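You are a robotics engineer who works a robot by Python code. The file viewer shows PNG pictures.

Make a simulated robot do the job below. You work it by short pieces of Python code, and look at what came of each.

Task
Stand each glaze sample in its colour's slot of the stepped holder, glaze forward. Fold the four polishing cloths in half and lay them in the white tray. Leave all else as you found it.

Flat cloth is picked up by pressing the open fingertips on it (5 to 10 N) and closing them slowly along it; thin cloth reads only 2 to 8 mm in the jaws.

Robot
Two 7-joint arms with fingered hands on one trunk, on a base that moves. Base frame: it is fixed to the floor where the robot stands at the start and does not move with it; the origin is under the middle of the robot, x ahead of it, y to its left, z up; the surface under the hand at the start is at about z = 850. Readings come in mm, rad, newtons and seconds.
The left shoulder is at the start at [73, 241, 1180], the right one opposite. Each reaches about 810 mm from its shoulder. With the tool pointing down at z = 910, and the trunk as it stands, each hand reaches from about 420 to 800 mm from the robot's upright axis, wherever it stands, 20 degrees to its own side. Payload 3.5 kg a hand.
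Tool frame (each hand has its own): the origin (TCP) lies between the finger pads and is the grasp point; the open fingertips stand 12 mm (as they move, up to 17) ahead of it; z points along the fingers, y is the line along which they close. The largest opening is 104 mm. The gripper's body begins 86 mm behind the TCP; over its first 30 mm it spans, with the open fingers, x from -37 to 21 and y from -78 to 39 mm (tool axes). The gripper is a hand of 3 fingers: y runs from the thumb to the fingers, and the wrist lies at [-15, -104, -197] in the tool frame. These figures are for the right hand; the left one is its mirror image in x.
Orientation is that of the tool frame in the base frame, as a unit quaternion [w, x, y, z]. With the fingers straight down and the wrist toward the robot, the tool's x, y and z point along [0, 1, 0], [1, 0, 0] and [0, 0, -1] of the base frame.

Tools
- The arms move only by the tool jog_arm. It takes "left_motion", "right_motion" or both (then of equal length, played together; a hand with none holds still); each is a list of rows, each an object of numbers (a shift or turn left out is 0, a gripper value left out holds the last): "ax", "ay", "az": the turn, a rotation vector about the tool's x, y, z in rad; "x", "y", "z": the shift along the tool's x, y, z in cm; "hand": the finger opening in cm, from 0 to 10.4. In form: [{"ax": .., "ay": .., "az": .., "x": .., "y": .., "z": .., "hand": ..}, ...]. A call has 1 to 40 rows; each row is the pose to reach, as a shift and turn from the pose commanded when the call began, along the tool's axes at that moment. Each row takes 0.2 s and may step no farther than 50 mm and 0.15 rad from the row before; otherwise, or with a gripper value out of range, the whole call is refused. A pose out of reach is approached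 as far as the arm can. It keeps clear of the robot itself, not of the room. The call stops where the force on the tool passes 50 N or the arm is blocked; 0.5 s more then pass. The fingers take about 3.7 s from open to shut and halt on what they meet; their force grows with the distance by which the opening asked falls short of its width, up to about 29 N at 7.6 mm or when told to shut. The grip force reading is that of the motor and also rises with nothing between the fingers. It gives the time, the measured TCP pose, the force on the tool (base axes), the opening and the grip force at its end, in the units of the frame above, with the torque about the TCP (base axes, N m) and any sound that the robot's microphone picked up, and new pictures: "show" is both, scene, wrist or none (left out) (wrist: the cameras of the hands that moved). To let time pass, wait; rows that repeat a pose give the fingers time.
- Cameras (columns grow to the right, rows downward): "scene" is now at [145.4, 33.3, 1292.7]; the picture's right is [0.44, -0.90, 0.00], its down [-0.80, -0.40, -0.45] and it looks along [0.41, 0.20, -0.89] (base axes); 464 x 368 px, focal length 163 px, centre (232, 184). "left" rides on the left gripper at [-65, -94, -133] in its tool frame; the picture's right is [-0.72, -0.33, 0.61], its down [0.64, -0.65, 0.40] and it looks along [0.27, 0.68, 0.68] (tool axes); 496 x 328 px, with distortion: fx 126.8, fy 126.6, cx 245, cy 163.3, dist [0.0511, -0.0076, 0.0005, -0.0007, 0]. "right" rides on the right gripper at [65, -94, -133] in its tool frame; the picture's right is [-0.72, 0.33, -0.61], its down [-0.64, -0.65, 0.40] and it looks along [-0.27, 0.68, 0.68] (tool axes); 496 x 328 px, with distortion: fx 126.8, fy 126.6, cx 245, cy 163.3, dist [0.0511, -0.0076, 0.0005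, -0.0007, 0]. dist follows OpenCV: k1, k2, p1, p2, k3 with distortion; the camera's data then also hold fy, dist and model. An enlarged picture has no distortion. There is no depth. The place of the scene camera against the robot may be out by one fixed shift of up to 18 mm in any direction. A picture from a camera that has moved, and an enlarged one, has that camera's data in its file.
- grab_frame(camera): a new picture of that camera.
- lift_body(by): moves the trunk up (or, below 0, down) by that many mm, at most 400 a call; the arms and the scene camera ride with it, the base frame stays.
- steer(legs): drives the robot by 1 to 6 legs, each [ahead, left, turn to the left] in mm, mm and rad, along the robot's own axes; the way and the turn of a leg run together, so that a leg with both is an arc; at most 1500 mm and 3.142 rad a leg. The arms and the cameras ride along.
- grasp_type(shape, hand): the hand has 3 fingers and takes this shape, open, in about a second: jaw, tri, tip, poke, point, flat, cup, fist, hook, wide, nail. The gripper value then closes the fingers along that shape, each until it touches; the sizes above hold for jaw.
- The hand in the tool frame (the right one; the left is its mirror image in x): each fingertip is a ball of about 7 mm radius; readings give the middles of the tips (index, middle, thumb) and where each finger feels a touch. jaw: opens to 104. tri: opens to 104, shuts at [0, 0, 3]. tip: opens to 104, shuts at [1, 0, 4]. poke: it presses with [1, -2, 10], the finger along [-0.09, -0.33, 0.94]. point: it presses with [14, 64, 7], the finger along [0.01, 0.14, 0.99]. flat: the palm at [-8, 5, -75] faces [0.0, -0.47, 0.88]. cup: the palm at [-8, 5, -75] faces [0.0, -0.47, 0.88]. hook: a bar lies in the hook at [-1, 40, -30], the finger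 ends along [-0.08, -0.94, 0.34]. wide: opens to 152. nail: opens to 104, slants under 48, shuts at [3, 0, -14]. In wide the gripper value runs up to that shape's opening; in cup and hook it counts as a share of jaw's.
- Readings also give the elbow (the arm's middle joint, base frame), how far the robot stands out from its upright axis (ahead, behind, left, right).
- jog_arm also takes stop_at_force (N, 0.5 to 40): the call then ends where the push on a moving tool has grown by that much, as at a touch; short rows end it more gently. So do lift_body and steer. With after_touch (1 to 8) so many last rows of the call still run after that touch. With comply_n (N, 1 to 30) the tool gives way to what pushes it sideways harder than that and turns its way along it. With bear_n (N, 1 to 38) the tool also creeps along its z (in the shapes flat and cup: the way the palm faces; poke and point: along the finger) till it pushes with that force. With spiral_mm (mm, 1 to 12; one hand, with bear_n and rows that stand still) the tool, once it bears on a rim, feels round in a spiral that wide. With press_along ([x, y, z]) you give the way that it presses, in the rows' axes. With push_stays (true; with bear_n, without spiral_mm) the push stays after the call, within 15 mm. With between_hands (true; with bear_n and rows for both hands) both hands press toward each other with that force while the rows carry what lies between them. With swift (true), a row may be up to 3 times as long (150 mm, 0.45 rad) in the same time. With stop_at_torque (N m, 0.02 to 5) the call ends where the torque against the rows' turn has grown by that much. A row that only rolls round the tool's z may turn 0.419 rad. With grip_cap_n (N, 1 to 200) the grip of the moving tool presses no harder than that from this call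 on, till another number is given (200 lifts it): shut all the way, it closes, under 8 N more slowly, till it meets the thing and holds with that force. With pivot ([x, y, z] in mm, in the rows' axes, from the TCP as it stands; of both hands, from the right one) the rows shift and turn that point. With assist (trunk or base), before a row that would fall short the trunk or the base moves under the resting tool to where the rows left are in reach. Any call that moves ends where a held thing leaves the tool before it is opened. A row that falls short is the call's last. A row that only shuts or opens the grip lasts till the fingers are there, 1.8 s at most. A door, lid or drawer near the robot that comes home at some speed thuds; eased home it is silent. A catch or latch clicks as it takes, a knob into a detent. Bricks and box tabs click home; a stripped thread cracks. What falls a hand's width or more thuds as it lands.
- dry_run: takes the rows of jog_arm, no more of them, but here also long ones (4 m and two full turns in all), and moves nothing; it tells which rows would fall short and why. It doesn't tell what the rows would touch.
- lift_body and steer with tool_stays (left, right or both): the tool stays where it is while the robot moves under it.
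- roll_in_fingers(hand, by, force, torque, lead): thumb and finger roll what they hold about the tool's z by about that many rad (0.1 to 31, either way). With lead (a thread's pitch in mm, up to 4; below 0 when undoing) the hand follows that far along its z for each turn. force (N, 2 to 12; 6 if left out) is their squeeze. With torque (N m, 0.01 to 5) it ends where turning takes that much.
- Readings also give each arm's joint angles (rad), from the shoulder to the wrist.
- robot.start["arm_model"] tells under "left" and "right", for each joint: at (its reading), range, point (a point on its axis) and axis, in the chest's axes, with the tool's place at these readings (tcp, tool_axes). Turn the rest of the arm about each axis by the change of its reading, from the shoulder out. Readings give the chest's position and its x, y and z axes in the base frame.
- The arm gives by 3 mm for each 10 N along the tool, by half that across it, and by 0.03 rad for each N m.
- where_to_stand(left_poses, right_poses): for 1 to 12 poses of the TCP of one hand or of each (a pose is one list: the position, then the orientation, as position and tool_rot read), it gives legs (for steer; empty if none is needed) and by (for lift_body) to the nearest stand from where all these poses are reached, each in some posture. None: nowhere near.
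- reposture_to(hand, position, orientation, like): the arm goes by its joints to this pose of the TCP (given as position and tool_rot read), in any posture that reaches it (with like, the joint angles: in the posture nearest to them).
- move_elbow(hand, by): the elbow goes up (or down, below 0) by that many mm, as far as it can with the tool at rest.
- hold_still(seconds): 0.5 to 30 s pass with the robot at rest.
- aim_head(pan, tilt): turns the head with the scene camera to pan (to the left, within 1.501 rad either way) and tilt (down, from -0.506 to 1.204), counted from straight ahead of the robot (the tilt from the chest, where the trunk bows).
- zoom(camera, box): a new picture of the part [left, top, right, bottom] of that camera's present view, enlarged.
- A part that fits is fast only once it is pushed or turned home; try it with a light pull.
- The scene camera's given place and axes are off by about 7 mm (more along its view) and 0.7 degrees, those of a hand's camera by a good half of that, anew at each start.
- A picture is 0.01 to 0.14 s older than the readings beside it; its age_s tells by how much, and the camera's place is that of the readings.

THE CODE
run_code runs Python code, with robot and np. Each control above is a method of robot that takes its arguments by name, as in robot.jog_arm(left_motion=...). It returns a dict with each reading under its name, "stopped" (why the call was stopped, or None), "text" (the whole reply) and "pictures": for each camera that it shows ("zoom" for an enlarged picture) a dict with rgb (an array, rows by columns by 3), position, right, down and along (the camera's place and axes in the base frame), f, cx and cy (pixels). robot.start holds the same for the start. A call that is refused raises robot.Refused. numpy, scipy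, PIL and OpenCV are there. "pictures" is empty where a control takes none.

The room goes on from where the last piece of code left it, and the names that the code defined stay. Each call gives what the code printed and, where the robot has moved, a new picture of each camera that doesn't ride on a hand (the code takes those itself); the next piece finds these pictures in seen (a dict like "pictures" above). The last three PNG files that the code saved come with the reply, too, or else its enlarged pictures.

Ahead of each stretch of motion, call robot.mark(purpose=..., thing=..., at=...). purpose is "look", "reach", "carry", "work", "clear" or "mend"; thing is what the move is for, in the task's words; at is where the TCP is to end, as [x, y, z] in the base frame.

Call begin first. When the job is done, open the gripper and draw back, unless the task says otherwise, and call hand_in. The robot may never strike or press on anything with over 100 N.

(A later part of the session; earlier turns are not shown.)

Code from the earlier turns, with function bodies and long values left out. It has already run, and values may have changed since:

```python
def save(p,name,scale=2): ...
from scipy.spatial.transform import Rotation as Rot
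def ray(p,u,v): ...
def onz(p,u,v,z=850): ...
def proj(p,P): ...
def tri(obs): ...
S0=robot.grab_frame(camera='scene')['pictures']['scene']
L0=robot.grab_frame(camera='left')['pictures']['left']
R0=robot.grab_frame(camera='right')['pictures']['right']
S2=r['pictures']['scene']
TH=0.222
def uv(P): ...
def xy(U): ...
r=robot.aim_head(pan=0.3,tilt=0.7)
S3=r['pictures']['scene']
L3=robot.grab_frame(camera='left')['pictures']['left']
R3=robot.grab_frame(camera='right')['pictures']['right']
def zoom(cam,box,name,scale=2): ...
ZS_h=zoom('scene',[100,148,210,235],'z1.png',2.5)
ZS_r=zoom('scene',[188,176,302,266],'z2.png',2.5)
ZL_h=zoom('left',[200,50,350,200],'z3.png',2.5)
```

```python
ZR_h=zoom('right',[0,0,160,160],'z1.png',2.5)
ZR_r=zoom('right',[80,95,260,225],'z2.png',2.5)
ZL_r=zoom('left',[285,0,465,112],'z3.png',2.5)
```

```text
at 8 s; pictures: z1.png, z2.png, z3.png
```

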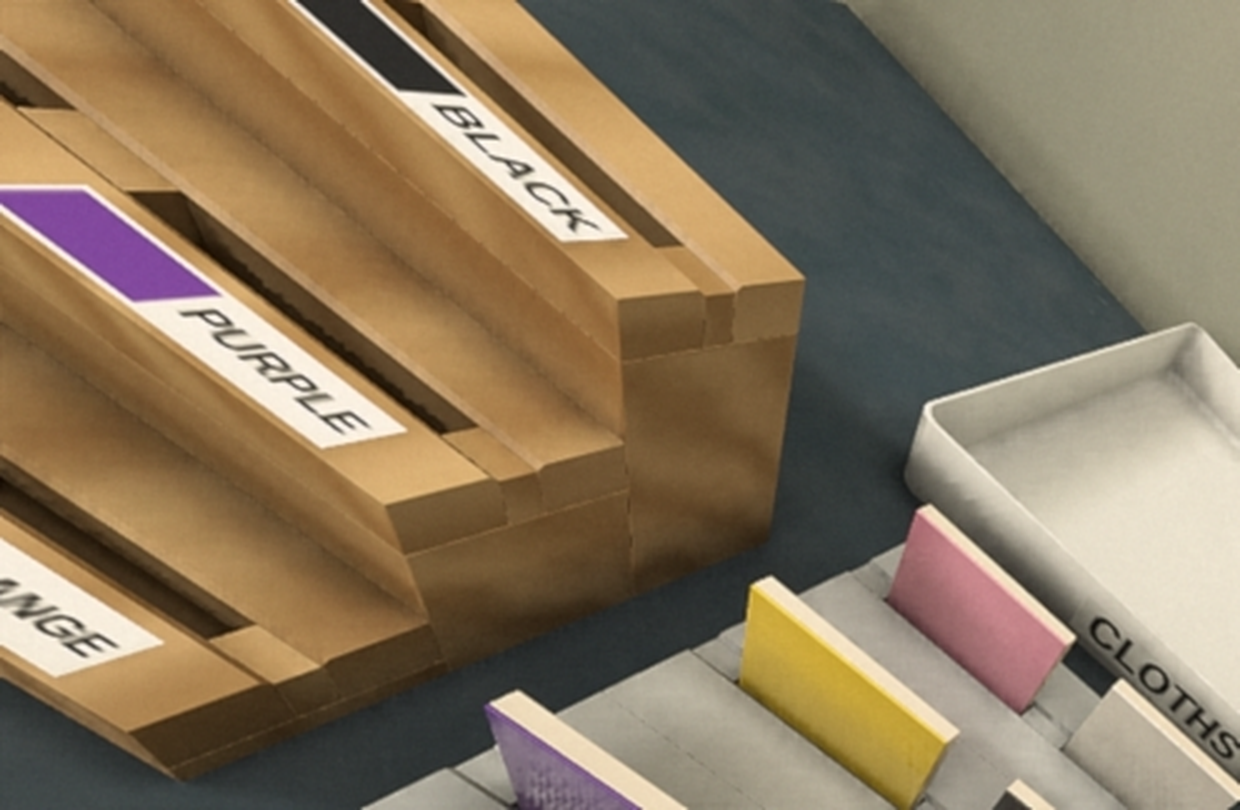

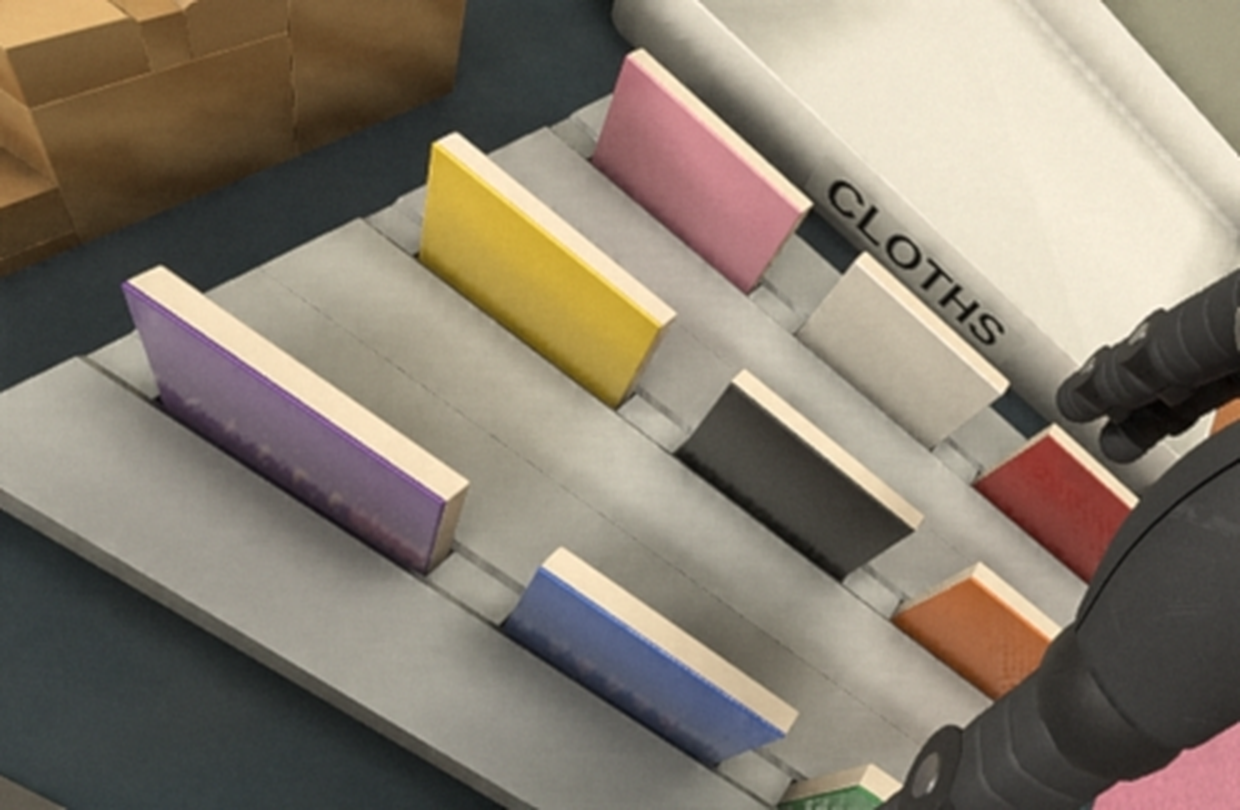

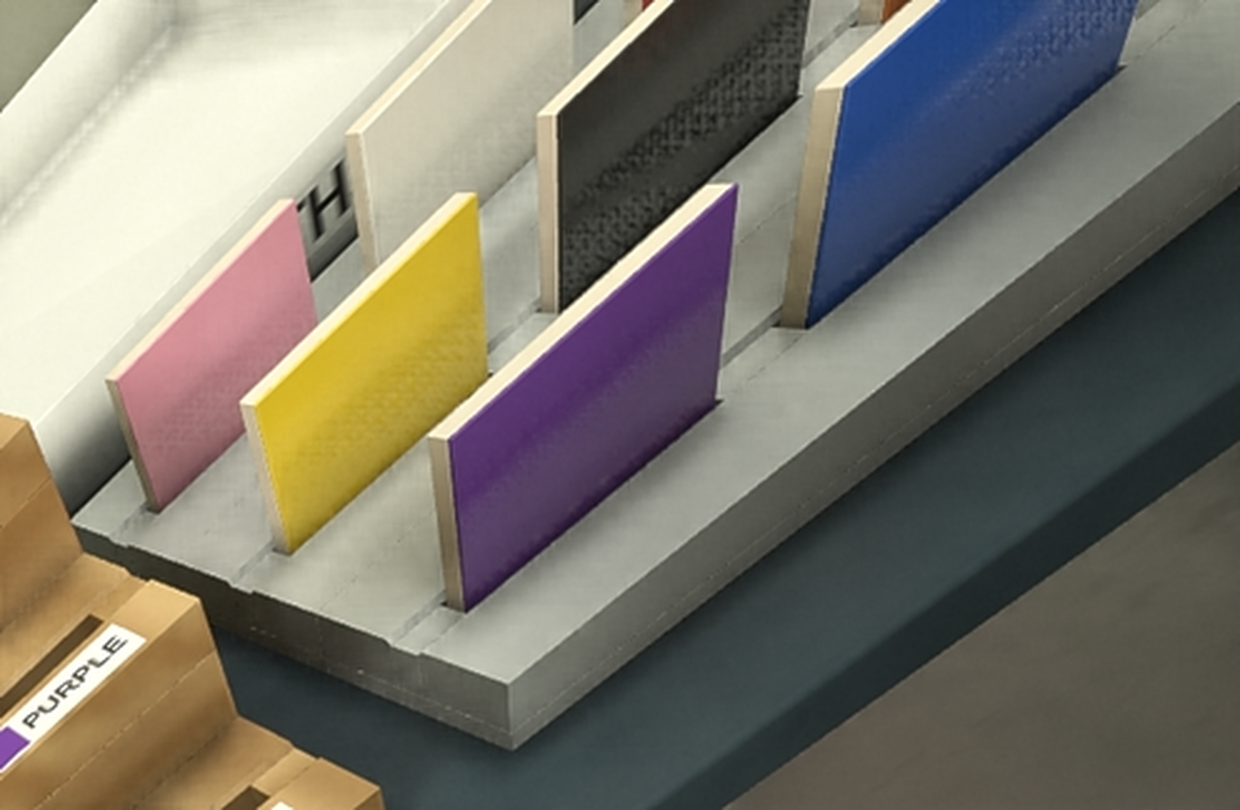

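```python
ZR_s=zoom('right',[0,20,125,105],'z1.png',2.5)
ZL_s=zoom('left',[270,85,345,145],'z2.png',2.5)
ZR_sign=zoom('right',[420,0,496,70],'z3.png',1.5)
```

```text
at 8 s; pictures: z1.png, z2.png, z3.png
```

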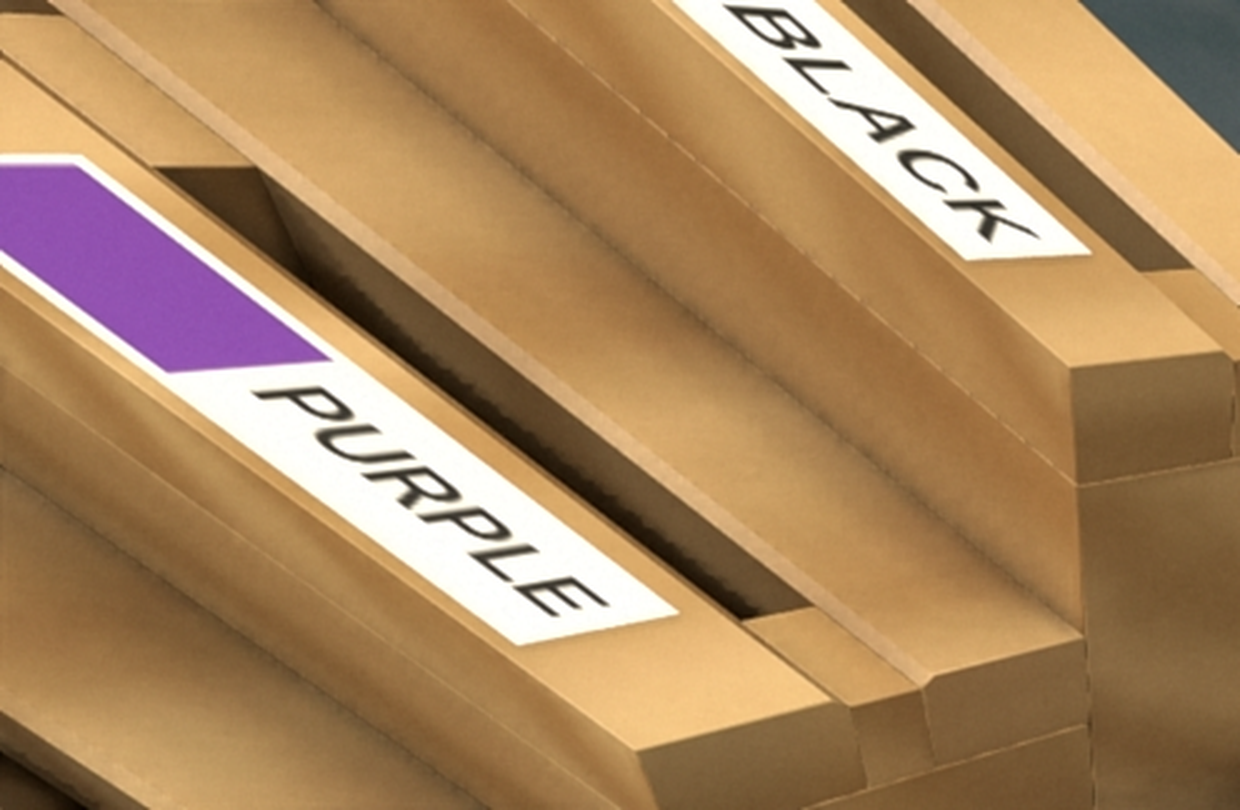

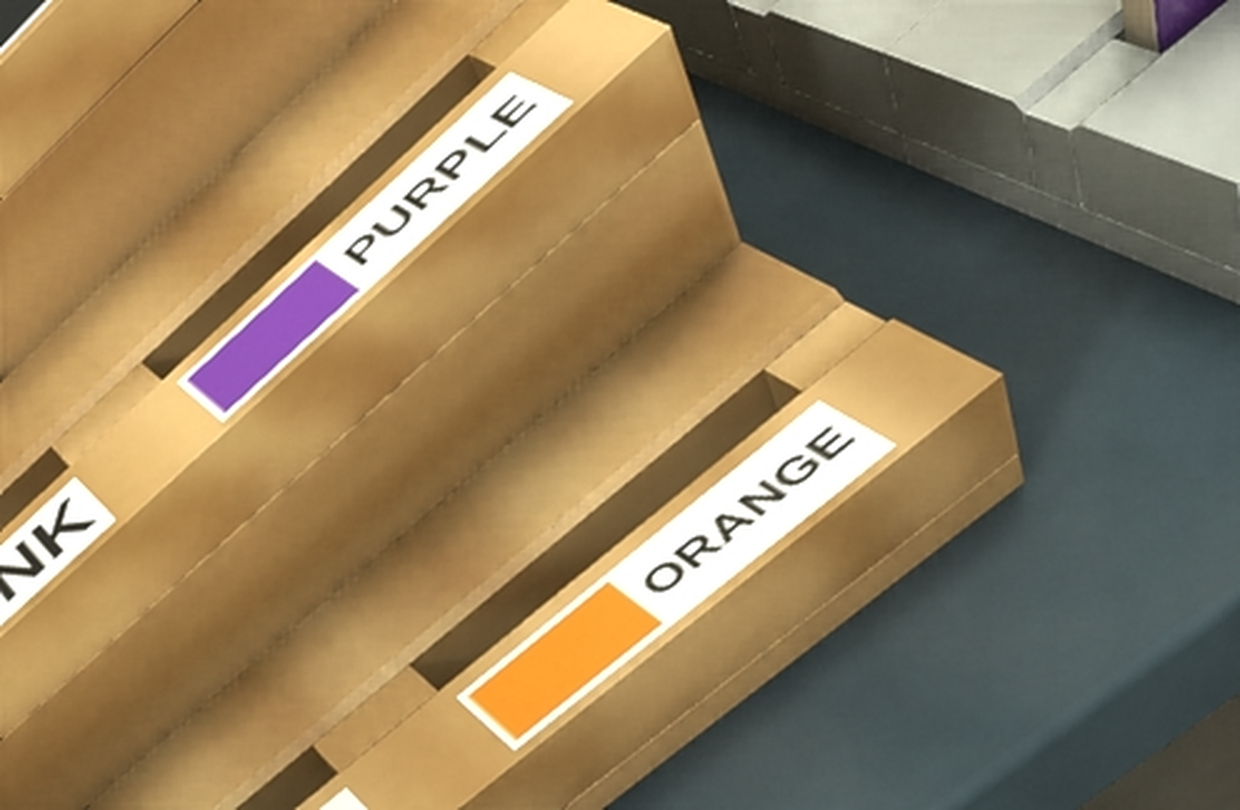

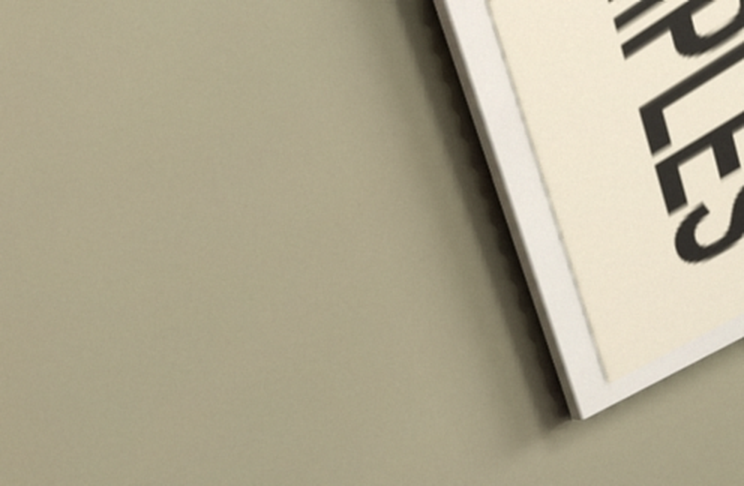

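```python
from scipy.optimize import least_squares
SL={'orange':(0,0),'yellow':(0,1),'white':(0,2),'purple':(1,0),'pink':(1,1),'red':(1,2),'black':(2,0),'green':(2,1),'blue':(2,2)}
RK={'green':(0,0),'blue':(0,1),'purple':(0,2),'orange':(1,0),'black':(1,1),'yellow':(1,2),'red':(2,0),'white':(2,1),'pink':(2,2)}
OBS=[]
def add(pic,cam,d,s=2.5,sig=1.5):
    for k,(a,b) in d.items(): OBS.append((pic,cam,k,np.array([a/s,b/s]),sig/s))
add(ZS_h,'scene',{'H:3,1,3':(323,85),'H:3,0,3':(1069,226),'H:2,1,3':(193,171),'H:2,0,3':(984,337),'H:1,1,2':(116,388),'H:1,0,2':(915,585),'H:2,1,2':(250,286),'H:2,0,2':(1002,453),'H:0,1,1':(36,613),'H:0,0,1':(843,843),'H:1,1,1':(180,492),'H:1,0,1':(938,686),'H:0,0,0':(857,892),'H:0,1,0':(74,667),'H:3,0,0':(1104,495),
 'S:blue,BL':(308,132),'S:blue,BR':(483,166),'S:green,BL':(540,177),'S:green,BR':(725,213),'S:black,BL':(787,227),'S:black,BR':(988,266),'S:red,BL':(233,339),'S:red,BR':(409,379),'S:pink,BL':(467,393),'S:pink,BR':(656,437),'S:purple,BL':(719,452),'S:purple,BR':(923,499),'S:white,BL':(158,556),'S:white,BR':(337,602),'S:yellow,BL':(394,618),'S:yellow,BR':(586,668),'S:orange,BL':(648,687),'S:orange,BR':(854,741)})
add(ZR_h,'right',{'H:3,0,3':(804,279),'H:2,0,3':(618,299),'H:2,0,2':(623,438),'H:1,0,2':(387,505),'H:1,0,1':(430,623),'H:0,0,1':(127,731),'H:0,0,0':(180,781),'H:3,0,0':(770,541),'S:purple,BL':(183,192),'S:purple,BR':(478,428),'S:black,BL':(420,3),'S:black,BR':(684,245),'S:orange,BR':(256,625)})
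add(ZL_h,'left',{'H:3,0,3':(627,43),'H:2,0,3':(690,57),'H:2,0,2':(732,158),'H:1,0,2':(818,190),'H:1,0,1':(848,279),'H:0,0,1':(953,330),'H:0,0,0':(962,377),'H:0,1,1':(412,765),'H:0,1,0':(443,778),'H:1,1,1':(384,680),'H:1,1,2':(318,645),'S:orange,BR':(862,332),'S:orange,BL':(716,449),'S:yellow,BR':(677,484),'S:yellow,BL':(553,584),'S:white,BR':(521,613),'S:white,BL':(418,698),'S:purple,BR':(739,204),'S:purple,BL':(607,328),'S:pink,BR':(570,363),'S:pink,BL':(458,469),'S:black,BR':(626,83),'S:black,BL':(504,211),'S:green,BR':(470,249),'S:green,BL':(365,360)})
add(ZL_s,'left',{'H:1,0,2':(669,25),'H:1,0,1':(741,241),'H:0,0,1':(1002,373),'H:0,0,0':(1024,482),'S:orange,BR':(765,369),'S:orange,BL':(409,665),'S:purple,BR':(471,55),'S:purple,BL':(144,362),'S:pink,BR':(53,447),'S:yellow,BR':(314,746)},sig=2)
add(ZR_s,'right',{'H:1,0,2':(635,751),'H:2,0,2':(1083,637),'H:2,0,3':(1071,367),'S:purple,BL':(259,167),'S:purple,BR':(813,606),'S:black,BR':(1196,269),'E:f':(851,707),'E:b':(922,688),'E:fc':(831,701),'E:bc':(933,677),'E:fb':(868,788),'E:bb':(934,764)},sig=2)
def tl(n,**k): return {f'T:{n},{a}':b for a,b in k.items()}
add(ZS_r,'scene',{**tl('purple',FL=(112,374),BL=(120,359),FR=(349,436),BR=(356,419)),**tl('blue',FL=(433,457),BL=(440,439),FR=(693,522),BR=(696,504)),**tl('green',FL=(785,545),BL=(790,528),FR=(1071,618),BR=(1072,597)),**tl('yellow',FL=(212,205),BL=(219,192),FR=(428,253),BR=(433,238)),**tl('black',FL=(504,270),BL=(509,256)),**tl('orange',FL=(821,341),BL=(825,327),FR=(1075,400),BR=(1076,383)),**tl('pink',FL=(293,67),BL=(299,55),FR=(491,107),BR=(496,94)),**tl('white',FL=(561,121),BL=(566,109)),**tl('red',FL=(849,178),BL=(853,166),FR=(1080,225),BR=(1081,212)),
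 'R:0,1,1':(34,560),'R:0,0,1':(1087,861),'R:0,1,0':(46,611),'R:0,0,0':(1061,906),'R:1,0,1':(1095,266)})
add(ZR_r,'right',{**tl('purple',FL=(122,285),BL=(160,265),FR=(445,502),BR=(469,482)),**tl('blue',FL=(541,567),BL=(560,547),FR=(785,735),BR=(798,714)),**tl('yellow',FL=(432,144),BL=(455,132),FR=(661,328),BR=(677,315)),**tl('black',FL=(731,383),BL=(744,370),FR=(915,531),BR=(923,517)),**tl('pink',FL=(627,56),BL=(642,48),FR=(803,213),BR=(813,204)),**tl('white',FL=(855,261),BL=(864,252),FR=(1003,394),BR=(1009,385)),**tl('red',BL=(1054,423)),**tl('orange',BL=(979,562))})
add(ZL_r,'left',{**tl('purple',FL=(449,438),BL=(428,436),FR=(738,184),BR=(707,184)),**tl('yellow',FL=(256,405),BL=(241,402),FR=(477,194),BR=(456,193)),**tl('pink',FL=(117,380),BL=(107,377),FR=(294,199),BR=(279,200)),**tl('blue',FL=(843,88),BL=(817,88)),**tl('black',FL=(557,114),BL=(538,115)),**tl('white',FL=(360,133),BL=(346,134)),'R:0,1,1':(510,683),'R:0,1,0':(514,750),'R:1,1,1':(72,521)})
add(R3,'right',{'R:0,1,1':(123,414),'R:0,0,1':(568,667)},sig=2)
# store mount axes with each zoom picture
BASEPIC={'scene':S3,'left':L3,'right':R3}
for z,c in ((ZS_h,'scene'),(ZS_r,'scene'),(ZR_h,'right'),(ZR_r,'right'),(ZR_s,'right'),(ZL_h,'left'),(ZL_s,'left'),(ZL_r,'left'),(R3,'right')):
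    b=BASEPIC[c]; z['M']=np.stack([b['right'],b['down'],b['along']],1)
P0=dict(hu=140,hv=495,hyaw=0,zt=848,L=310,D=62,H1=22,H2=70,H3=120,sf=25,sw=10,b0=15,sl=78,p=100,c=2,sd=18,
        ru=110,rv=135,ryaw=0,RL=320,RD=260,RH=22,W=75,T=7,zT=925)
for n,(i,j) in RK.items(): P0['tu_'+n]=150+85*i;P0['tv_'+n]=195+100*j
for c in ('scene','left','right'):
    for i in range(6): P0[f'{c}{i}']=0.
def loc(u0,v0,yaw,a,b,z):
    return xy([u0+a*np.cos(yaw)-b*np.sin(yaw),v0+a*np.sin(yaw)+b*np.cos(yaw),z])
def point(P,k):
    t,s=k.split(':');s=s.split(',')
    Hs=[0,P['H1'],P['H2'],P['H3']]
    h=lambda a,b,z: loc(P['hu'],P['hv'],P['hyaw'],a,b,P['zt']+z)
    if t=='H': return h(int(s[0])*P['D'],int(s[1])*P['L'],Hs[int(s[2])])
    if t=='S':
        i,j=SL[s[0]]
        return h(i*P['D']+P['sf']+(P['sw'] if s[1][0]=='B' else 0),P['b0']+j*P['p']+(P['sl'] if s[1][1]=='L' else 0),Hs[i+1]-P['c'])
    if t=='E':
        a=P['D']+P['sf']+(P['sw'] if s[0][0]=='b' else 0);z=P['H2']-P['c']
        if s[0][1:]=='c': a+=P['c']*(1 if s[0][0]=='b' else -1);z=P['H2']
        if s[0][1:]=='b': z=P['H2']-P['sd']
        return h(a,0,z)
    if t=='R': return loc(P['ru'],P['rv'],P['ryaw'],int(s[0])*P['RD'],int(s[1])*P['RL'],P['zt']+int(s[2])*P['RH'])
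    if t=='T': return loc(P['tu_'+s[0]],P['tv_'+s[0]],P['ryaw'],P['T']/2*(1 if s[1][0]=='B' else -1),P['W']/2*(1 if s[1][1]=='L' else -1),P['zT'])
def corr(pic,cam,P):
    M=pic['M'] if 'M' in pic else np.stack([pic['right'],pic['down'],pic['along']],1)
    e=np.array([P[f'{cam}{i}'] for i in range(6)])
    Rm=Rot.from_rotvec(M@e[3:]*0.001).as_matrix()
    q=dict(pic);q['position']=pic['position']+M@e[:3]
    for a in ('right','down','along'): q[a]=Rm@pic[a]
    return q
EXTRA=[]
def fit(P0,verbose=True):
    keys=list(P0)
    def res(x):
        P=dict(zip(keys,x));out=[];cache={}
        for pic,cam,k,px,sg in OBS:
            if id(pic) not in cache: cache[id(pic)]=corr(pic,cam,P)
            out+=list((proj(cache[id(pic)],point(P,k))[0]+0.5*PIXOFF-px)/sg)
        for c,(sp,sr) in dict(scene=(12,8),left=(2.5,4.5),right=(2.5,4.5)).items():
            out+=[P[f'{c}{i}']/(sp if i<3 else sr) for i in range(6)]
        for f in EXTRA: out+=list(np.atleast_1d(f(P)))
        return np.array(out)
    s=least_squares(res,np.array([P0[k] for k in keys],float),loss='soft_l1',f_scale=2)
    P=dict(zip(keys,s.x));sd=np.sqrt(np.diag(np.linalg.pinv(s.jac.T@s.jac)))
    rr=res(s.x)[:2*len(OBS)].reshape(-1,2)
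    if verbose:
        print('rms',np.sqrt((rr**2).mean()))
        print(', '.join(f'{k}={P[k]:.4f}±{e:.4f}' if 'yaw' in k else f'{k}={P[k]:.1f}±{e:.1f}' for k,e in zip(keys,sd)))
        for o,x in zip(OBS,rr):
            if np.linalg.norm(x)>3: print(o[1],o[2],x)
    return P
PIXOFF=0
P=fit(P0)
```

```text
rms 0.7373108716584174
hu=141.1±2.2, hv=497.0±1.9, hyaw=-0.0152±0.0033, zt=844.1±3.5, L=311.1±3.1, D=62.4±0.6, H1=27.6±0.4, H2=78.0±0.8, H3=128.4±1.3, sf=26.1±0.3, sw=9.8±0.2, b0=16.6±0.2, sl=77.2±0.8, p=100.9±1.0, c=2.2±0.1, sd=19.5±0.5, ru=135.8±2.4, rv=144.1±3.8, ryaw=-0.0156±0.0033, RL=312.0±3.1, RD=225.9±2.4, RH=28.2±0.6, W=75.2±0.7, T=6.7±0.1, zT=927.2±2.9, tu_green=174.8±2.6, tv_green=199.1±3.3, tu_blue=176.2±2.5, tv_blue=299.9±2.5, tu_purple=177.7±2.4, tv_purple=400.6±2.0, tu_orange=250.5±3.1, tv_orange=197.8±3.3, tu_black=251.8±3.0, tv_black=298.6±2.6, tu_yellow=253.0±3.0, tv_yellow=399.3±2.1, tu_red=326.2±3.7, tv_red=196.4±3.4, tu_white=327.0±3.6, tv_white=297.3±2.7, tu_pink=328.7±3.6, tv_pink=397.9±2.2, scene0=-2.0±2.6, scene1=14.2±2.1, scene2=2.9±3.1, scene3=-8.5±1.8, scene4=23.1±2.7, scene5=11.4±2.2, left0=0.3±2.0, left1=0.2±2.4, left2=-1.3±1.9, left3=-0.5±2.2, left4=-2.8±2.1, left5=-3.3±2.3, right0=0.1±2.2, right1=-1.1±1.9, right2=0.8±2.1, right3=1.9±2.4, right4=2.4±1.9, right5=-0.2±2.4
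right H:2,0,2 [1.6 3.5]
left S:orange,BR [-3.2 -0.6]
at 8 s; pictures: none, as the robot has not moved
```

```python
from scipy.spatial.transform import Slerp
ST={}
def upd(r):
    ST.update({k:v for k,v in r.items() if k not in('pictures','text')});return r
upd(r)
def q2R(q): return Rot.from_quat([q[1],q[2],q[3],q[0]])
def R2q(R): q=R.as_quat();return [float(q[3]),float(q[0]),float(q[1]),float(q[2])]
def pose(h): return np.array(ST[h+'_position'],float),q2R(ST[h+'_tool_rot'])
RDOWN=Rot.from_matrix(np.array([[0,1,0],[1,0,0],[0,0,-1.]]).T)
def Rdown(yaw,pitch=0,roll=0):
    # yaw in table frame; pitch about tool x ; roll about tool y
    return Rot.from_rotvec([0,0,TH+yaw])*RDOWN*Rot.from_rotvec([pitch,0,0])*Rot.from_rotvec([0,roll,0])
def rounded(pts,rad):
    pts=[np.asarray(p,float) for p in pts];out=[pts[0]]
    rad=np.broadcast_to(rad,(max(len(pts)-2,0),))
    for i in range(1,len(pts)-1):
        a,b,c=pts[i-1],pts[i],pts[i+1];l1=np.linalg.norm(b-a);l2=np.linalg.norm(c-b)
        r1=min(rad[i-1],l1*(1 if i==1 else .5));r2=min(rad[i-1],l2*(1 if i==len(pts)-2 else .5))
        s=b+(a-b)*r1/max(l1,1e-9);e=b+(c-b)*r2/max(l2,1e-9)
        for t in np.linspace(0,1,15): out.append((1-t)**2*s+2*t*(1-t)*b+t*t*e)
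    out.append(pts[-1]);return np.array(out)
def profile(Lp,vmax=200,acc=450,n=None):
    ta=min(vmax/acc,np.sqrt(max(Lp,1e-6)/acc));v=acc*ta;T=2*ta+(max(Lp,1e-6)-v*ta)/v
    if n is None: n=max(2,int(np.ceil(T/0.2)))
    t=np.linspace(0,T,n+1)[1:]
    s=np.where(t<ta,.5*acc*t*t,np.where(t<T-ta,.5*v*ta+v*(t-ta),max(Lp,1e-6)-.5*acc*(T-t)**2))
    return s/max(Lp,1e-6)
def path(h,wps,Rend=None,rad=40,vmax=200,acc=450,n=None,rspan=(0,1),start=None):
    # wps in table frame -> list of (base position, Rot)
    p0,R0_=pose(h) if start is None else start
    C=rounded([p0]+[xy(w) for w in wps],rad);d=np.r_[0,np.cumsum(np.linalg.norm(np.diff(C,axis=0),axis=1))]
    f=profile(d[-1],vmax,acc,n)
    Ps=np.stack([np.interp(f*d[-1],d,C[:,i]) for i in range(3)],1)
    sl=Slerp([0,1],Rot.concatenate([R0_,Rend if Rend is not None else R0_]))
    g=np.clip((f-rspan[0])/(rspan[1]-rspan[0]),0,1)
    return [(p,sl(float(x))) for p,x in zip(Ps,g)]
def torows(h,poses,hand=None):
    p0,R0_=pose(h);rows=[]
    for i,(p,R) in enumerate(poses):
        s=R0_.inv().apply(p-p0)/10;a=(R0_.inv()*R).as_rotvec()
        row=dict(x=float(s[0]),y=float(s[1]),z=float(s[2]),ax=float(a[0]),ay=float(a[1]),az=float(a[2]))
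        if hand is not None:
            v=hand if np.isscalar(hand) else hand[i]
            if v is not None: row['hand']=float(v)/10
        rows.append(row)
    return rows
def brief(r,hs=('left',)):
    print('t',r['clock'],'stopped:',r['stopped'])
    for h in hs:
        R=q2R(r[h+'_tool_rot']);e=(Rdown(0).inv()*R).as_rotvec()
        print(' ',h,'uvz',uv(r[h+'_position']),'rot(mrad)',e*1000,'F',uv(r[h+'_force']),'M',np.round(uv(r[h+'_moment'])*1000),'gap',r[h+'_finger_gap'],'grip',r[h+'_grasp_force'],'elbow',uv(r[h+'_elbow']))
    ex=[l for l in r['text'].split('\n') if not any(l.startswith(k) for k in ('clock','left_position','right_position','left_tool','right_tool','left_force:','right_force:','left_moment','right_moment','left_finger_gap','right_finger_gap','left_grasp','right_grasp','left_shape','right_shape','left_fingertips','right_fingertips','left_joint','right_joint','left_elbow','right_elbow','trunk travel','robot x','stands out','chest','head pan'))]
    if ex: print('  ',ex)
def mark(purpose,thing,U): robot.mark(purpose=purpose,thing=thing,at=[round(float(a),1) for a in xy(U)])
def slot_uv(P,n):
    i,j=SL[n];return uv(loc(P['hu'],P['hv'],P['hyaw'],i*P['D']+P['sf']+P['sw']/2,P['b0']+j*P['p']+P['sl']/2,P['zt']+[P['H1'],P['H2'],P['H3']][i]))
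print('cabinet foot',uv(onz(corr(L3,'left',P),778/2.5,617/2.5,0)),uv(onz(corr(S3,'scene',P),348/2.5,766/2.5,0)))
Rw=Rdown(P['hyaw'])
for n in SL:
    s=slot_uv(P,n);t=[P['tu_'+n],P['tv_'+n],910]
    ps=[(xy(w),Rw) for w in ([t[0],t[1],1000],t,[t[0],t[1],1010],[s[0],s[1],s[2]+85],[s[0],s[1],s[2]+38])]
    d=robot.dry_run(left_motion=torows('left',ps))
    print(n,s,d['text'][:300])
```

```text
cabinet foot [ 31.7 920.5   0. ] [  6.1 916.6   0. ]
orange [173.  551.7 871.7] left hand would fall short: row 1, 2, 3, 4 (row 1: joint 4 at its end (1 is at the shoulder); short by 444.0 mm and 0.017 rad; another posture of the arm reaches the last pose; with assist the robot looks for a place from which the rows are in reach)
left fingertips at the last pose, as now bent (ba
yellow [174.5 652.6 871.7] every row is in reach
left fingertips at the last pose, as now bent (base frame): [[85.0, 681.0, 907.0], [82.0, 697.0, 906.0], [-31.0, 663.0, 908.0]]
white [176.1 753.5 871.7] left hand would fall short: row 2 (row 2: the arm would meet the other arm; short by 14.0 mm and 0.0 rad; another posture of the arm reaches the last pose; with assist the robot looks for a place from which the rows are in reach)
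left fingertips at the last pose, as now bent (base frame): [[64.0, 77
purple [235.3 550.7 922.1] left hand would fall short: row 1 (row 1: joint 4 at its end (1 is at the shoulder); short by 202.0 mm and 0.017 rad; another posture of the arm reaches the last pose; with assist the robot looks for a place from which the rows are in reach)
left fingertips at the last pose, as now bent (base frame)
pink [236.9 651.6 922.1] every row is in reach
left fingertips at the last pose, as now bent (base frame): [[146.0, 693.0, 957.0], [143.0, 710.0, 956.0], [30.0, 675.0, 958.0]]
red [238.4 752.6 922.1] left hand would fall short: row 2, 3 (row 2: the arm would meet the other arm; short by 90.0 mm and 0.0 rad; another posture of the arm reaches the last pose; with assist the robot looks for a place from which the rows are in reach)
left fingertips at the last pose, as now bent (base frame): [[125.0
black [297.7 549.8 972.5] left hand would fall short: row 2, 3, 4 (row 2: the arm would meet the other arm; short by 39.0 mm and 0.0 rad; another posture of the arm reaches the last pose; with assist the robot looks for a place from which the rows are in reach)
left fingertips at the last pose, as now bent (base frame): [[22
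green [299.2 650.7 972.5] left hand would fall short: row 1, 2, 3, 4 (row 1: joint 4 at its end (1 is at the shoulder); short by 443.0 mm and 0.017 rad; another posture of the arm reaches the last pose; with assist the robot looks for a place from which the rows are in reach)
left fingertips at the last pose, as now bent (ba
blue [300.8 751.6 972.5] left hand would fall short: row 1, 2, 3, 4 (row 1: joint 4 at its end (1 is at the shoulder); short by 337.0 mm and 0.017 rad; another posture of the arm reaches the last pose; with assist the robot looks for a place from which the rows are in reach)
left fingertips at the last pose, as now bent (ba
at 8 s; pictures: scene
```

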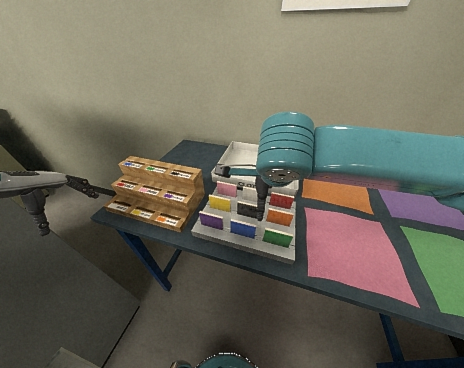

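```python
def dry(L=None,R=None,show=400):
    kw={}
    if L is not None: kw['left_motion']=torows('left',L)
    if R is not None: kw['right_motion']=torows('right',R)
    d=robot.dry_run(**kw);t=[l for l in d['text'].split('\n') if 'fingertips at' not in l]
    print('   ',' | '.join(t)[:show]);return d
RPARK=[170,-100,1020]
for n in SL:
    s=slot_uv(P,n);t=[P['tu_'+n],P['tv_'+n],910]
    ps=[(xy(w),Rw) for w in ([200,550,1010],[327,297,970],[t[0],t[1],970],t,[t[0],t[1],1010],[s[0],s[1],s[2]+85],[s[0],s[1],s[2]+38])]
    print(n);d=dry(ps,[(xy(RPARK),Rw)]*len(ps))
print(d.keys())
```

```text
orange
    every row is in reach
yellow
    every row is in reach
white
    every row is in reach
purple
    every row is in reach
pink
    every row is in reach
red
    every row is in reach
black
    every row is in reach
green
    every row is in reach
blue
    every row is in reach
dict_keys(['stopped', 'text', 'every row is in reach', 'left fingertips at the last pose, as now bent (base frame)', 'right fingertips at the last pose, as now bent (base frame)', 'pictures'])
at 8 s; pictures: scene
```

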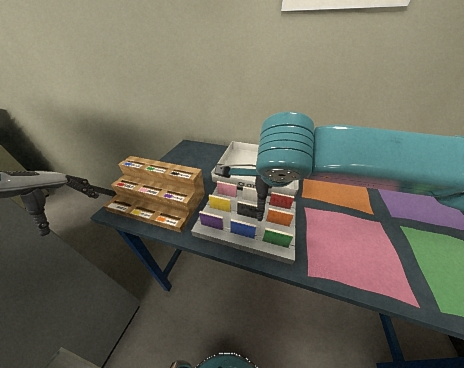

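```python
def jog(L=None,R=None,hl=None,hr=None,hs=None,**kw):
    if L is not None: kw['left_motion']=torows('left',L,hl)
    if R is not None: kw['right_motion']=torows('right',R,hr)
    r=upd(robot.jog_arm(**kw))
    brief(r,hs or [h for h,x in (('left',L),('right',R)) if x is not None]);return r
tgt=[P['tu_white'],P['tv_white'],960]
Lp=path('left',[[200,550,1015],[tgt[0],tgt[1]+10,1000],tgt],Rw,rad=80)
Rp=path('right',[RPARK],Rw,n=len(Lp)-4);Rp+= [Rp[-1]]*4
print(len(Lp));d=dry(Lp,Rp)
if d.get('every row is in reach') is not None or 'every row' in d['text']:
    mark('reach','white glaze sample',tgt)
    r=jog(Lp,Rp,hl=34)
    print(r['left_fingertips'],r['left_joint angles'])
L4=robot.grab_frame(camera='left')['pictures']['left'];save(L4,'left.png',2.5)
```

```text
16
    every row is in reach
t 12.3 stopped: None
  left uvz [326.8 296.3 959.3] rot(mrad) [-1.9  4.1 16.6] F [0.3 0.2 0.5] M [-29.  99. -10.] gap 34.2 grip 0.1 elbow [  64.1  515.5 1046. ]
  right uvz [ 169.6  -99.8 1019.6] rot(mrad) [-3.1  2.5 12.2] F [0.3 0.2 0.5] M [-43.  81.   0.] gap 103.7 grip 0.0 elbow [-131.7 -310.6 1183. ]
   ["left joints allow a turn about the tool's z of: [1.745, -1.571]", "right joints allow a turn about the tool's z of: [5.411, -0.524]"]
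[[-6.3, 24.1, 4.8], [11.2, 24.6, 3.0], [0.1, -25.3, 2.8]] [1.197, 0.239, -0.894, 1.562, 0.463, -1.632, 0.84]
at 12 s; pictures: scene, left.png
```

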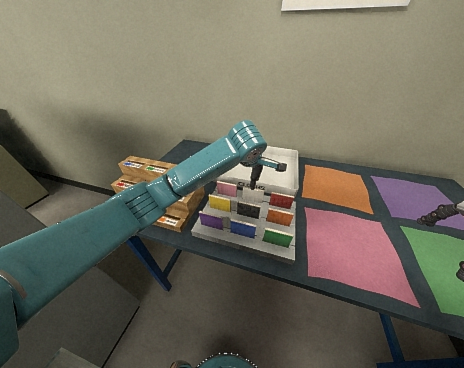

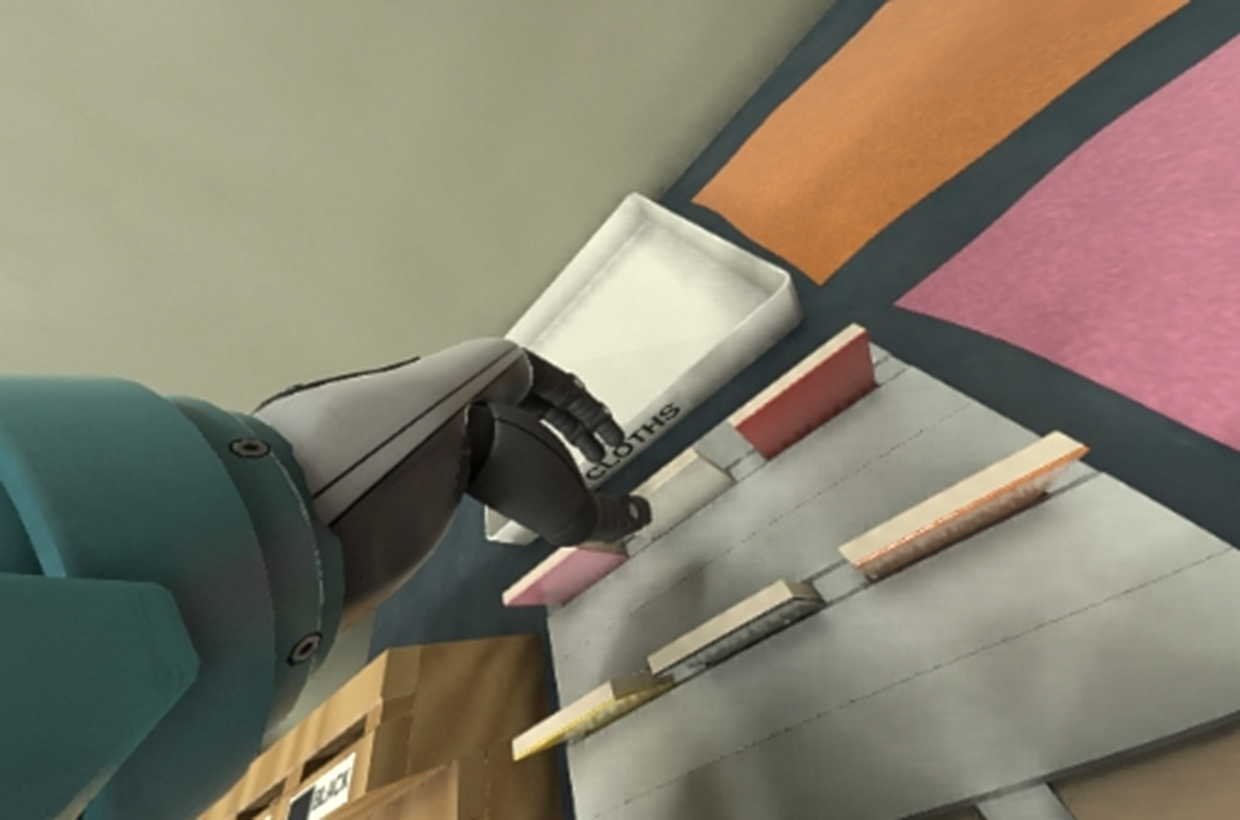

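```python
def zoomM(cam,box,name=None,scale=2.5,base=None):
    z=robot.zoom(camera=cam,box=[int(round(b)) for b in box])['pictures']['zoom']
    b=base if base is not None else robot.grab_frame(camera=cam)['pictures'][cam]
    z['M']=np.stack([b['right'],b['down'],b['along']],1);z['cam']=cam
    if name: save(z,name,scale)
    return z
Z4a=zoomM('left',[245,120,375,205],'z1.png',base=L4)
Z4b=zoomM('left',[190,200,345,310],'z2.png',base=L4)
Z4c=zoomM('left',[320,160,445,242],'z3.png',base=L4)
for z,ks in ((Z4a,['T:red,FL','T:red,BL','T:red,FR','T:red,BR','T:white,FR','T:white,BR']),(Z4b,['T:pink,FL','T:pink,BL','T:yellow,FL','T:yellow,BL','T:yellow,FR','T:yellow,BR','T:black,FL','T:black,BL','T:black,FR','T:black,BR']),(Z4c,['T:orange,FL','T:orange,BL','T:orange,FR','T:orange,BR'])):
    print({k:tuple(np.round(proj(corr(z,'left',P),point(P,k))[0]*2.5).astype(int).tolist()) for k in ks})
```

```text
{'T:red,FL': (500, 461), 'T:red,BL': (474, 431), 'T:red,FR': (981, 92), 'T:red,BR': (938, 68), 'T:white,FR': (363, 572), 'T:white,BR': (341, 540)}
{'T:pink,FL': (132, 308), 'T:pink,BL': (130, 279), 'T:yellow,FL': (174, 752), 'T:yellow,BL': (169, 703), 'T:yellow,FR': (475, 583), 'T:yellow,BR': (461, 533), 'T:black,FL': (594, 513), 'T:black,BL': (577, 462), 'T:black,FR': (1023, 272), 'T:black,BR': (988, 221)}
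{'T:orange,FL': (273, 618), 'T:orange,BL': (217, 553), 'T:orange,FR': (1131, 133), 'T:orange,BR': (1029, 78)}
at 12 s; pictures: z1.png, z2.png, z3.png
```

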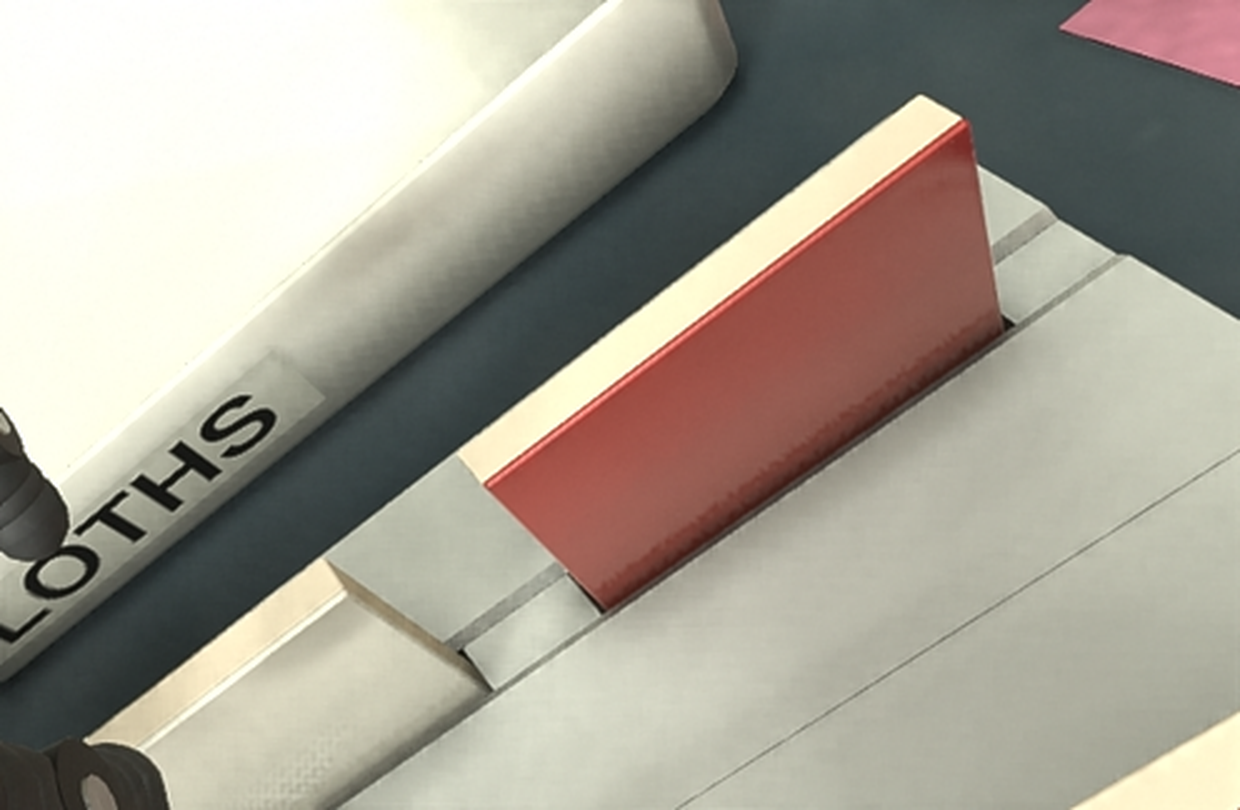

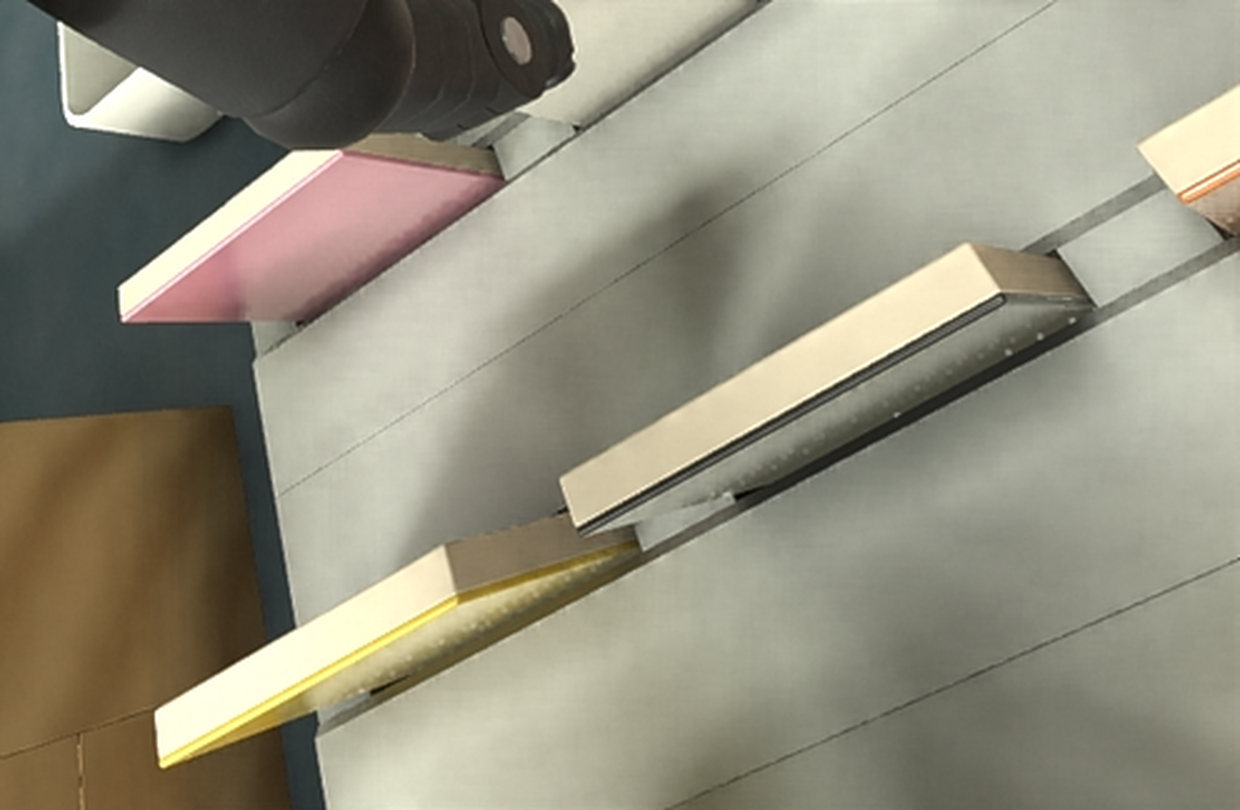

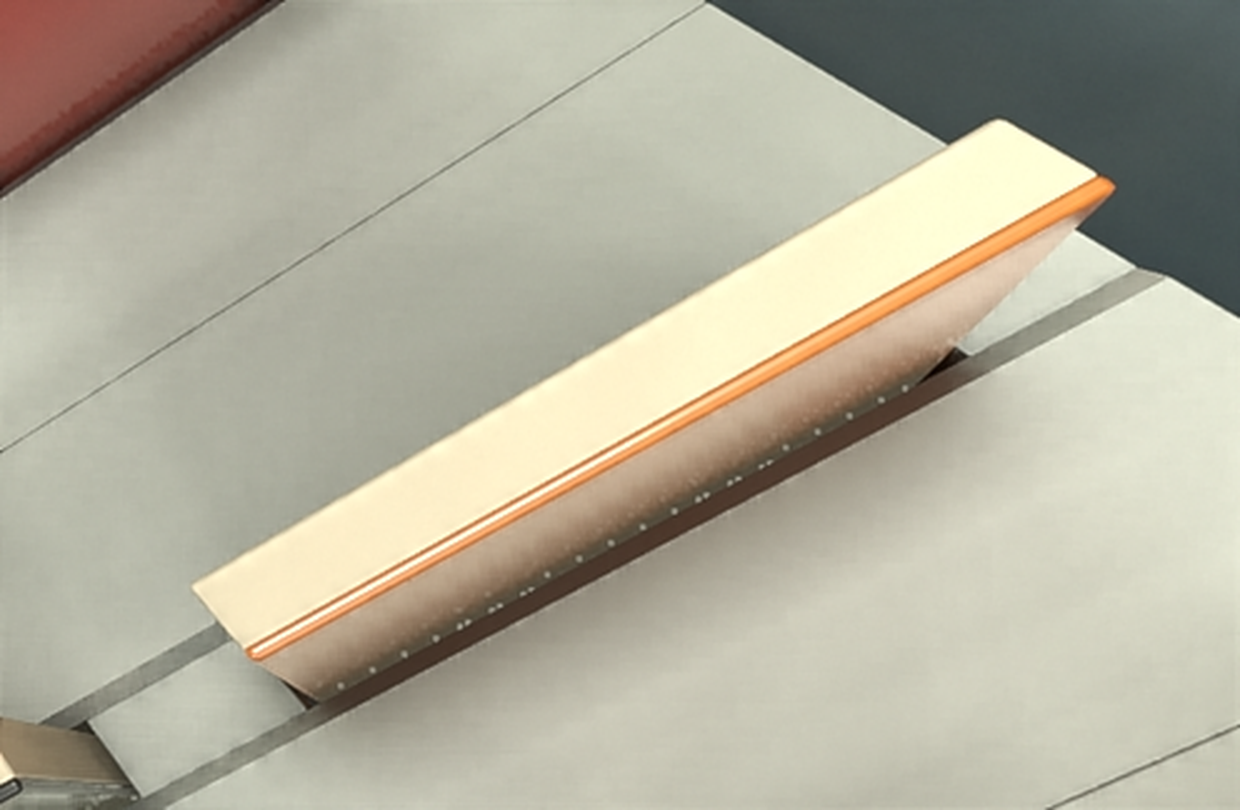

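```python
add(Z4a,'left',{**tl('red',FL=(485,486),BL=(459,455),FR=(968,122),BR=(920,95)),**tl('white',FR=(349,596),BR=(325,559))},sig=2)
add(Z4b,'left',{**tl('pink',FL=(121,322),BL=(117,288)),**tl('yellow',FL=(161,768),BL=(154,711),FR=(458,602),BR=(444,544)),**tl('black',FL=(581,536),BL=(559,478),FR=(1005,299),BR=(968,242)),'H:3,0,0':(231,406)},sig=2)
add(Z4c,'left',tl('orange',FL=(254,661),BL=(192,587),FR=(1116,186),BR=(998,118)),sig=3)
add(L4,'left',{'H:3,0,3':(388,649),'H:3,0,0':(538,634)},sig=2)
P=fit(P)
```

```text
rms 0.7724840601314821
hu=140.4±1.9, hv=497.3±1.9, hyaw=-0.0137±0.0010, zt=846.5±1.9, L=309.0±0.4, D=61.9±0.1, H1=27.4±0.3, H2=77.4±0.3, H3=127.4±0.3, sf=25.9±0.2, sw=9.7±0.2, b0=16.5±0.1, sl=76.6±0.2, p=100.3±0.2, c=2.2±0.1, sd=19.3±0.4, ru=135.6±1.9, rv=147.4±1.9, ryaw=-0.0143±0.0010, RL=309.4±0.4, RD=224.1±0.9, RH=27.9±0.5, W=74.6±0.1, T=7.1±0.1, zT=928.9±1.8, tu_green=174.1±1.9, tv_green=201.8±1.9, tu_blue=175.5±1.9, tv_blue=301.8±1.9, tu_purple=176.8±1.9, tv_purple=401.7±1.9, tu_orange=248.8±1.9, tv_orange=200.8±1.8, tu_black=250.5±1.9, tv_black=300.6±1.9, tu_yellow=251.9±1.9, tv_yellow=400.6±1.9, tu_red=324.0±1.9, tv_red=199.6±1.9, tu_white=325.1±1.9, tv_white=299.5±1.9, tu_pink=326.8±1.9, tv_pink=399.4±1.9, scene0=-2.7±1.9, scene1=14.3±2.1, scene2=5.4±1.9, scene3=-7.9±1.7, scene4=20.9±1.2, scene5=11.0±0.7, left0=1.2±1.9, left1=-1.0±1.8, left2=-1.7±1.8, left3=-2.1±0.8, left4=-4.7±1.1, left5=-5.0±0.5, right0=-1.1±1.8, right1=-1.9±1.9, right2=0.4±1.8, right3=3.3±1.5, right4=1.2±1.5, right5=-0.8±1.1
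right H:2,0,2 [1.6 3.5]
left S:orange,BR [-3.2 -0.6]
at 12 s; pictures: none, as the robot has not moved
```

```python
YAW=-0.014;Rw=Rdown(YAW);ZG=912
tgt=[P['tu_white'],P['tv_white'],ZG]
mark('reach','white glaze sample',tgt)
Lp=path('left',[tgt],Rw,vmax=120);n=len(Lp)
Lp+=[Lp[-1]]*2
r=jog(Lp,hl=list(np.linspace(32,22,n))+[0,0],grip_cap_n=20)
print(r['left_fingertips'])
L5=robot.grab_frame(camera='left')['pictures']['left']
Z5=zoomM('left',[195,130,345,255],'z1.png',base=L5)
```

```text
t 15.1 stopped: None
  left uvz [325.2 300.2 912.2] rot(mrad) [ 2.2 -6.9 13.8] F [0.  0.  0.6] M [11. 49. 30.] gap 3.4 grip 20.0 elbow [  50.6  523.7 1026. ]
   ['left_mean force: [-0.35, -0.32, 0.58]', 'left_touch: [[-7.8, 4.1, 3.1], [9.9, 3.6, 4.7], [-1.0, -4.4, 3.3]]', 'right_mean force: [-0.06, 0.37, 0.17]', "left joints allow a turn about the tool's z of: [1.745, -1.396]"]
[[-6.3, 9.3, 4.7], [10.5, 9.0, 4.2], [-0.8, -8.0, 2.9]]
at 15 s; pictures: scene, z1.png
```

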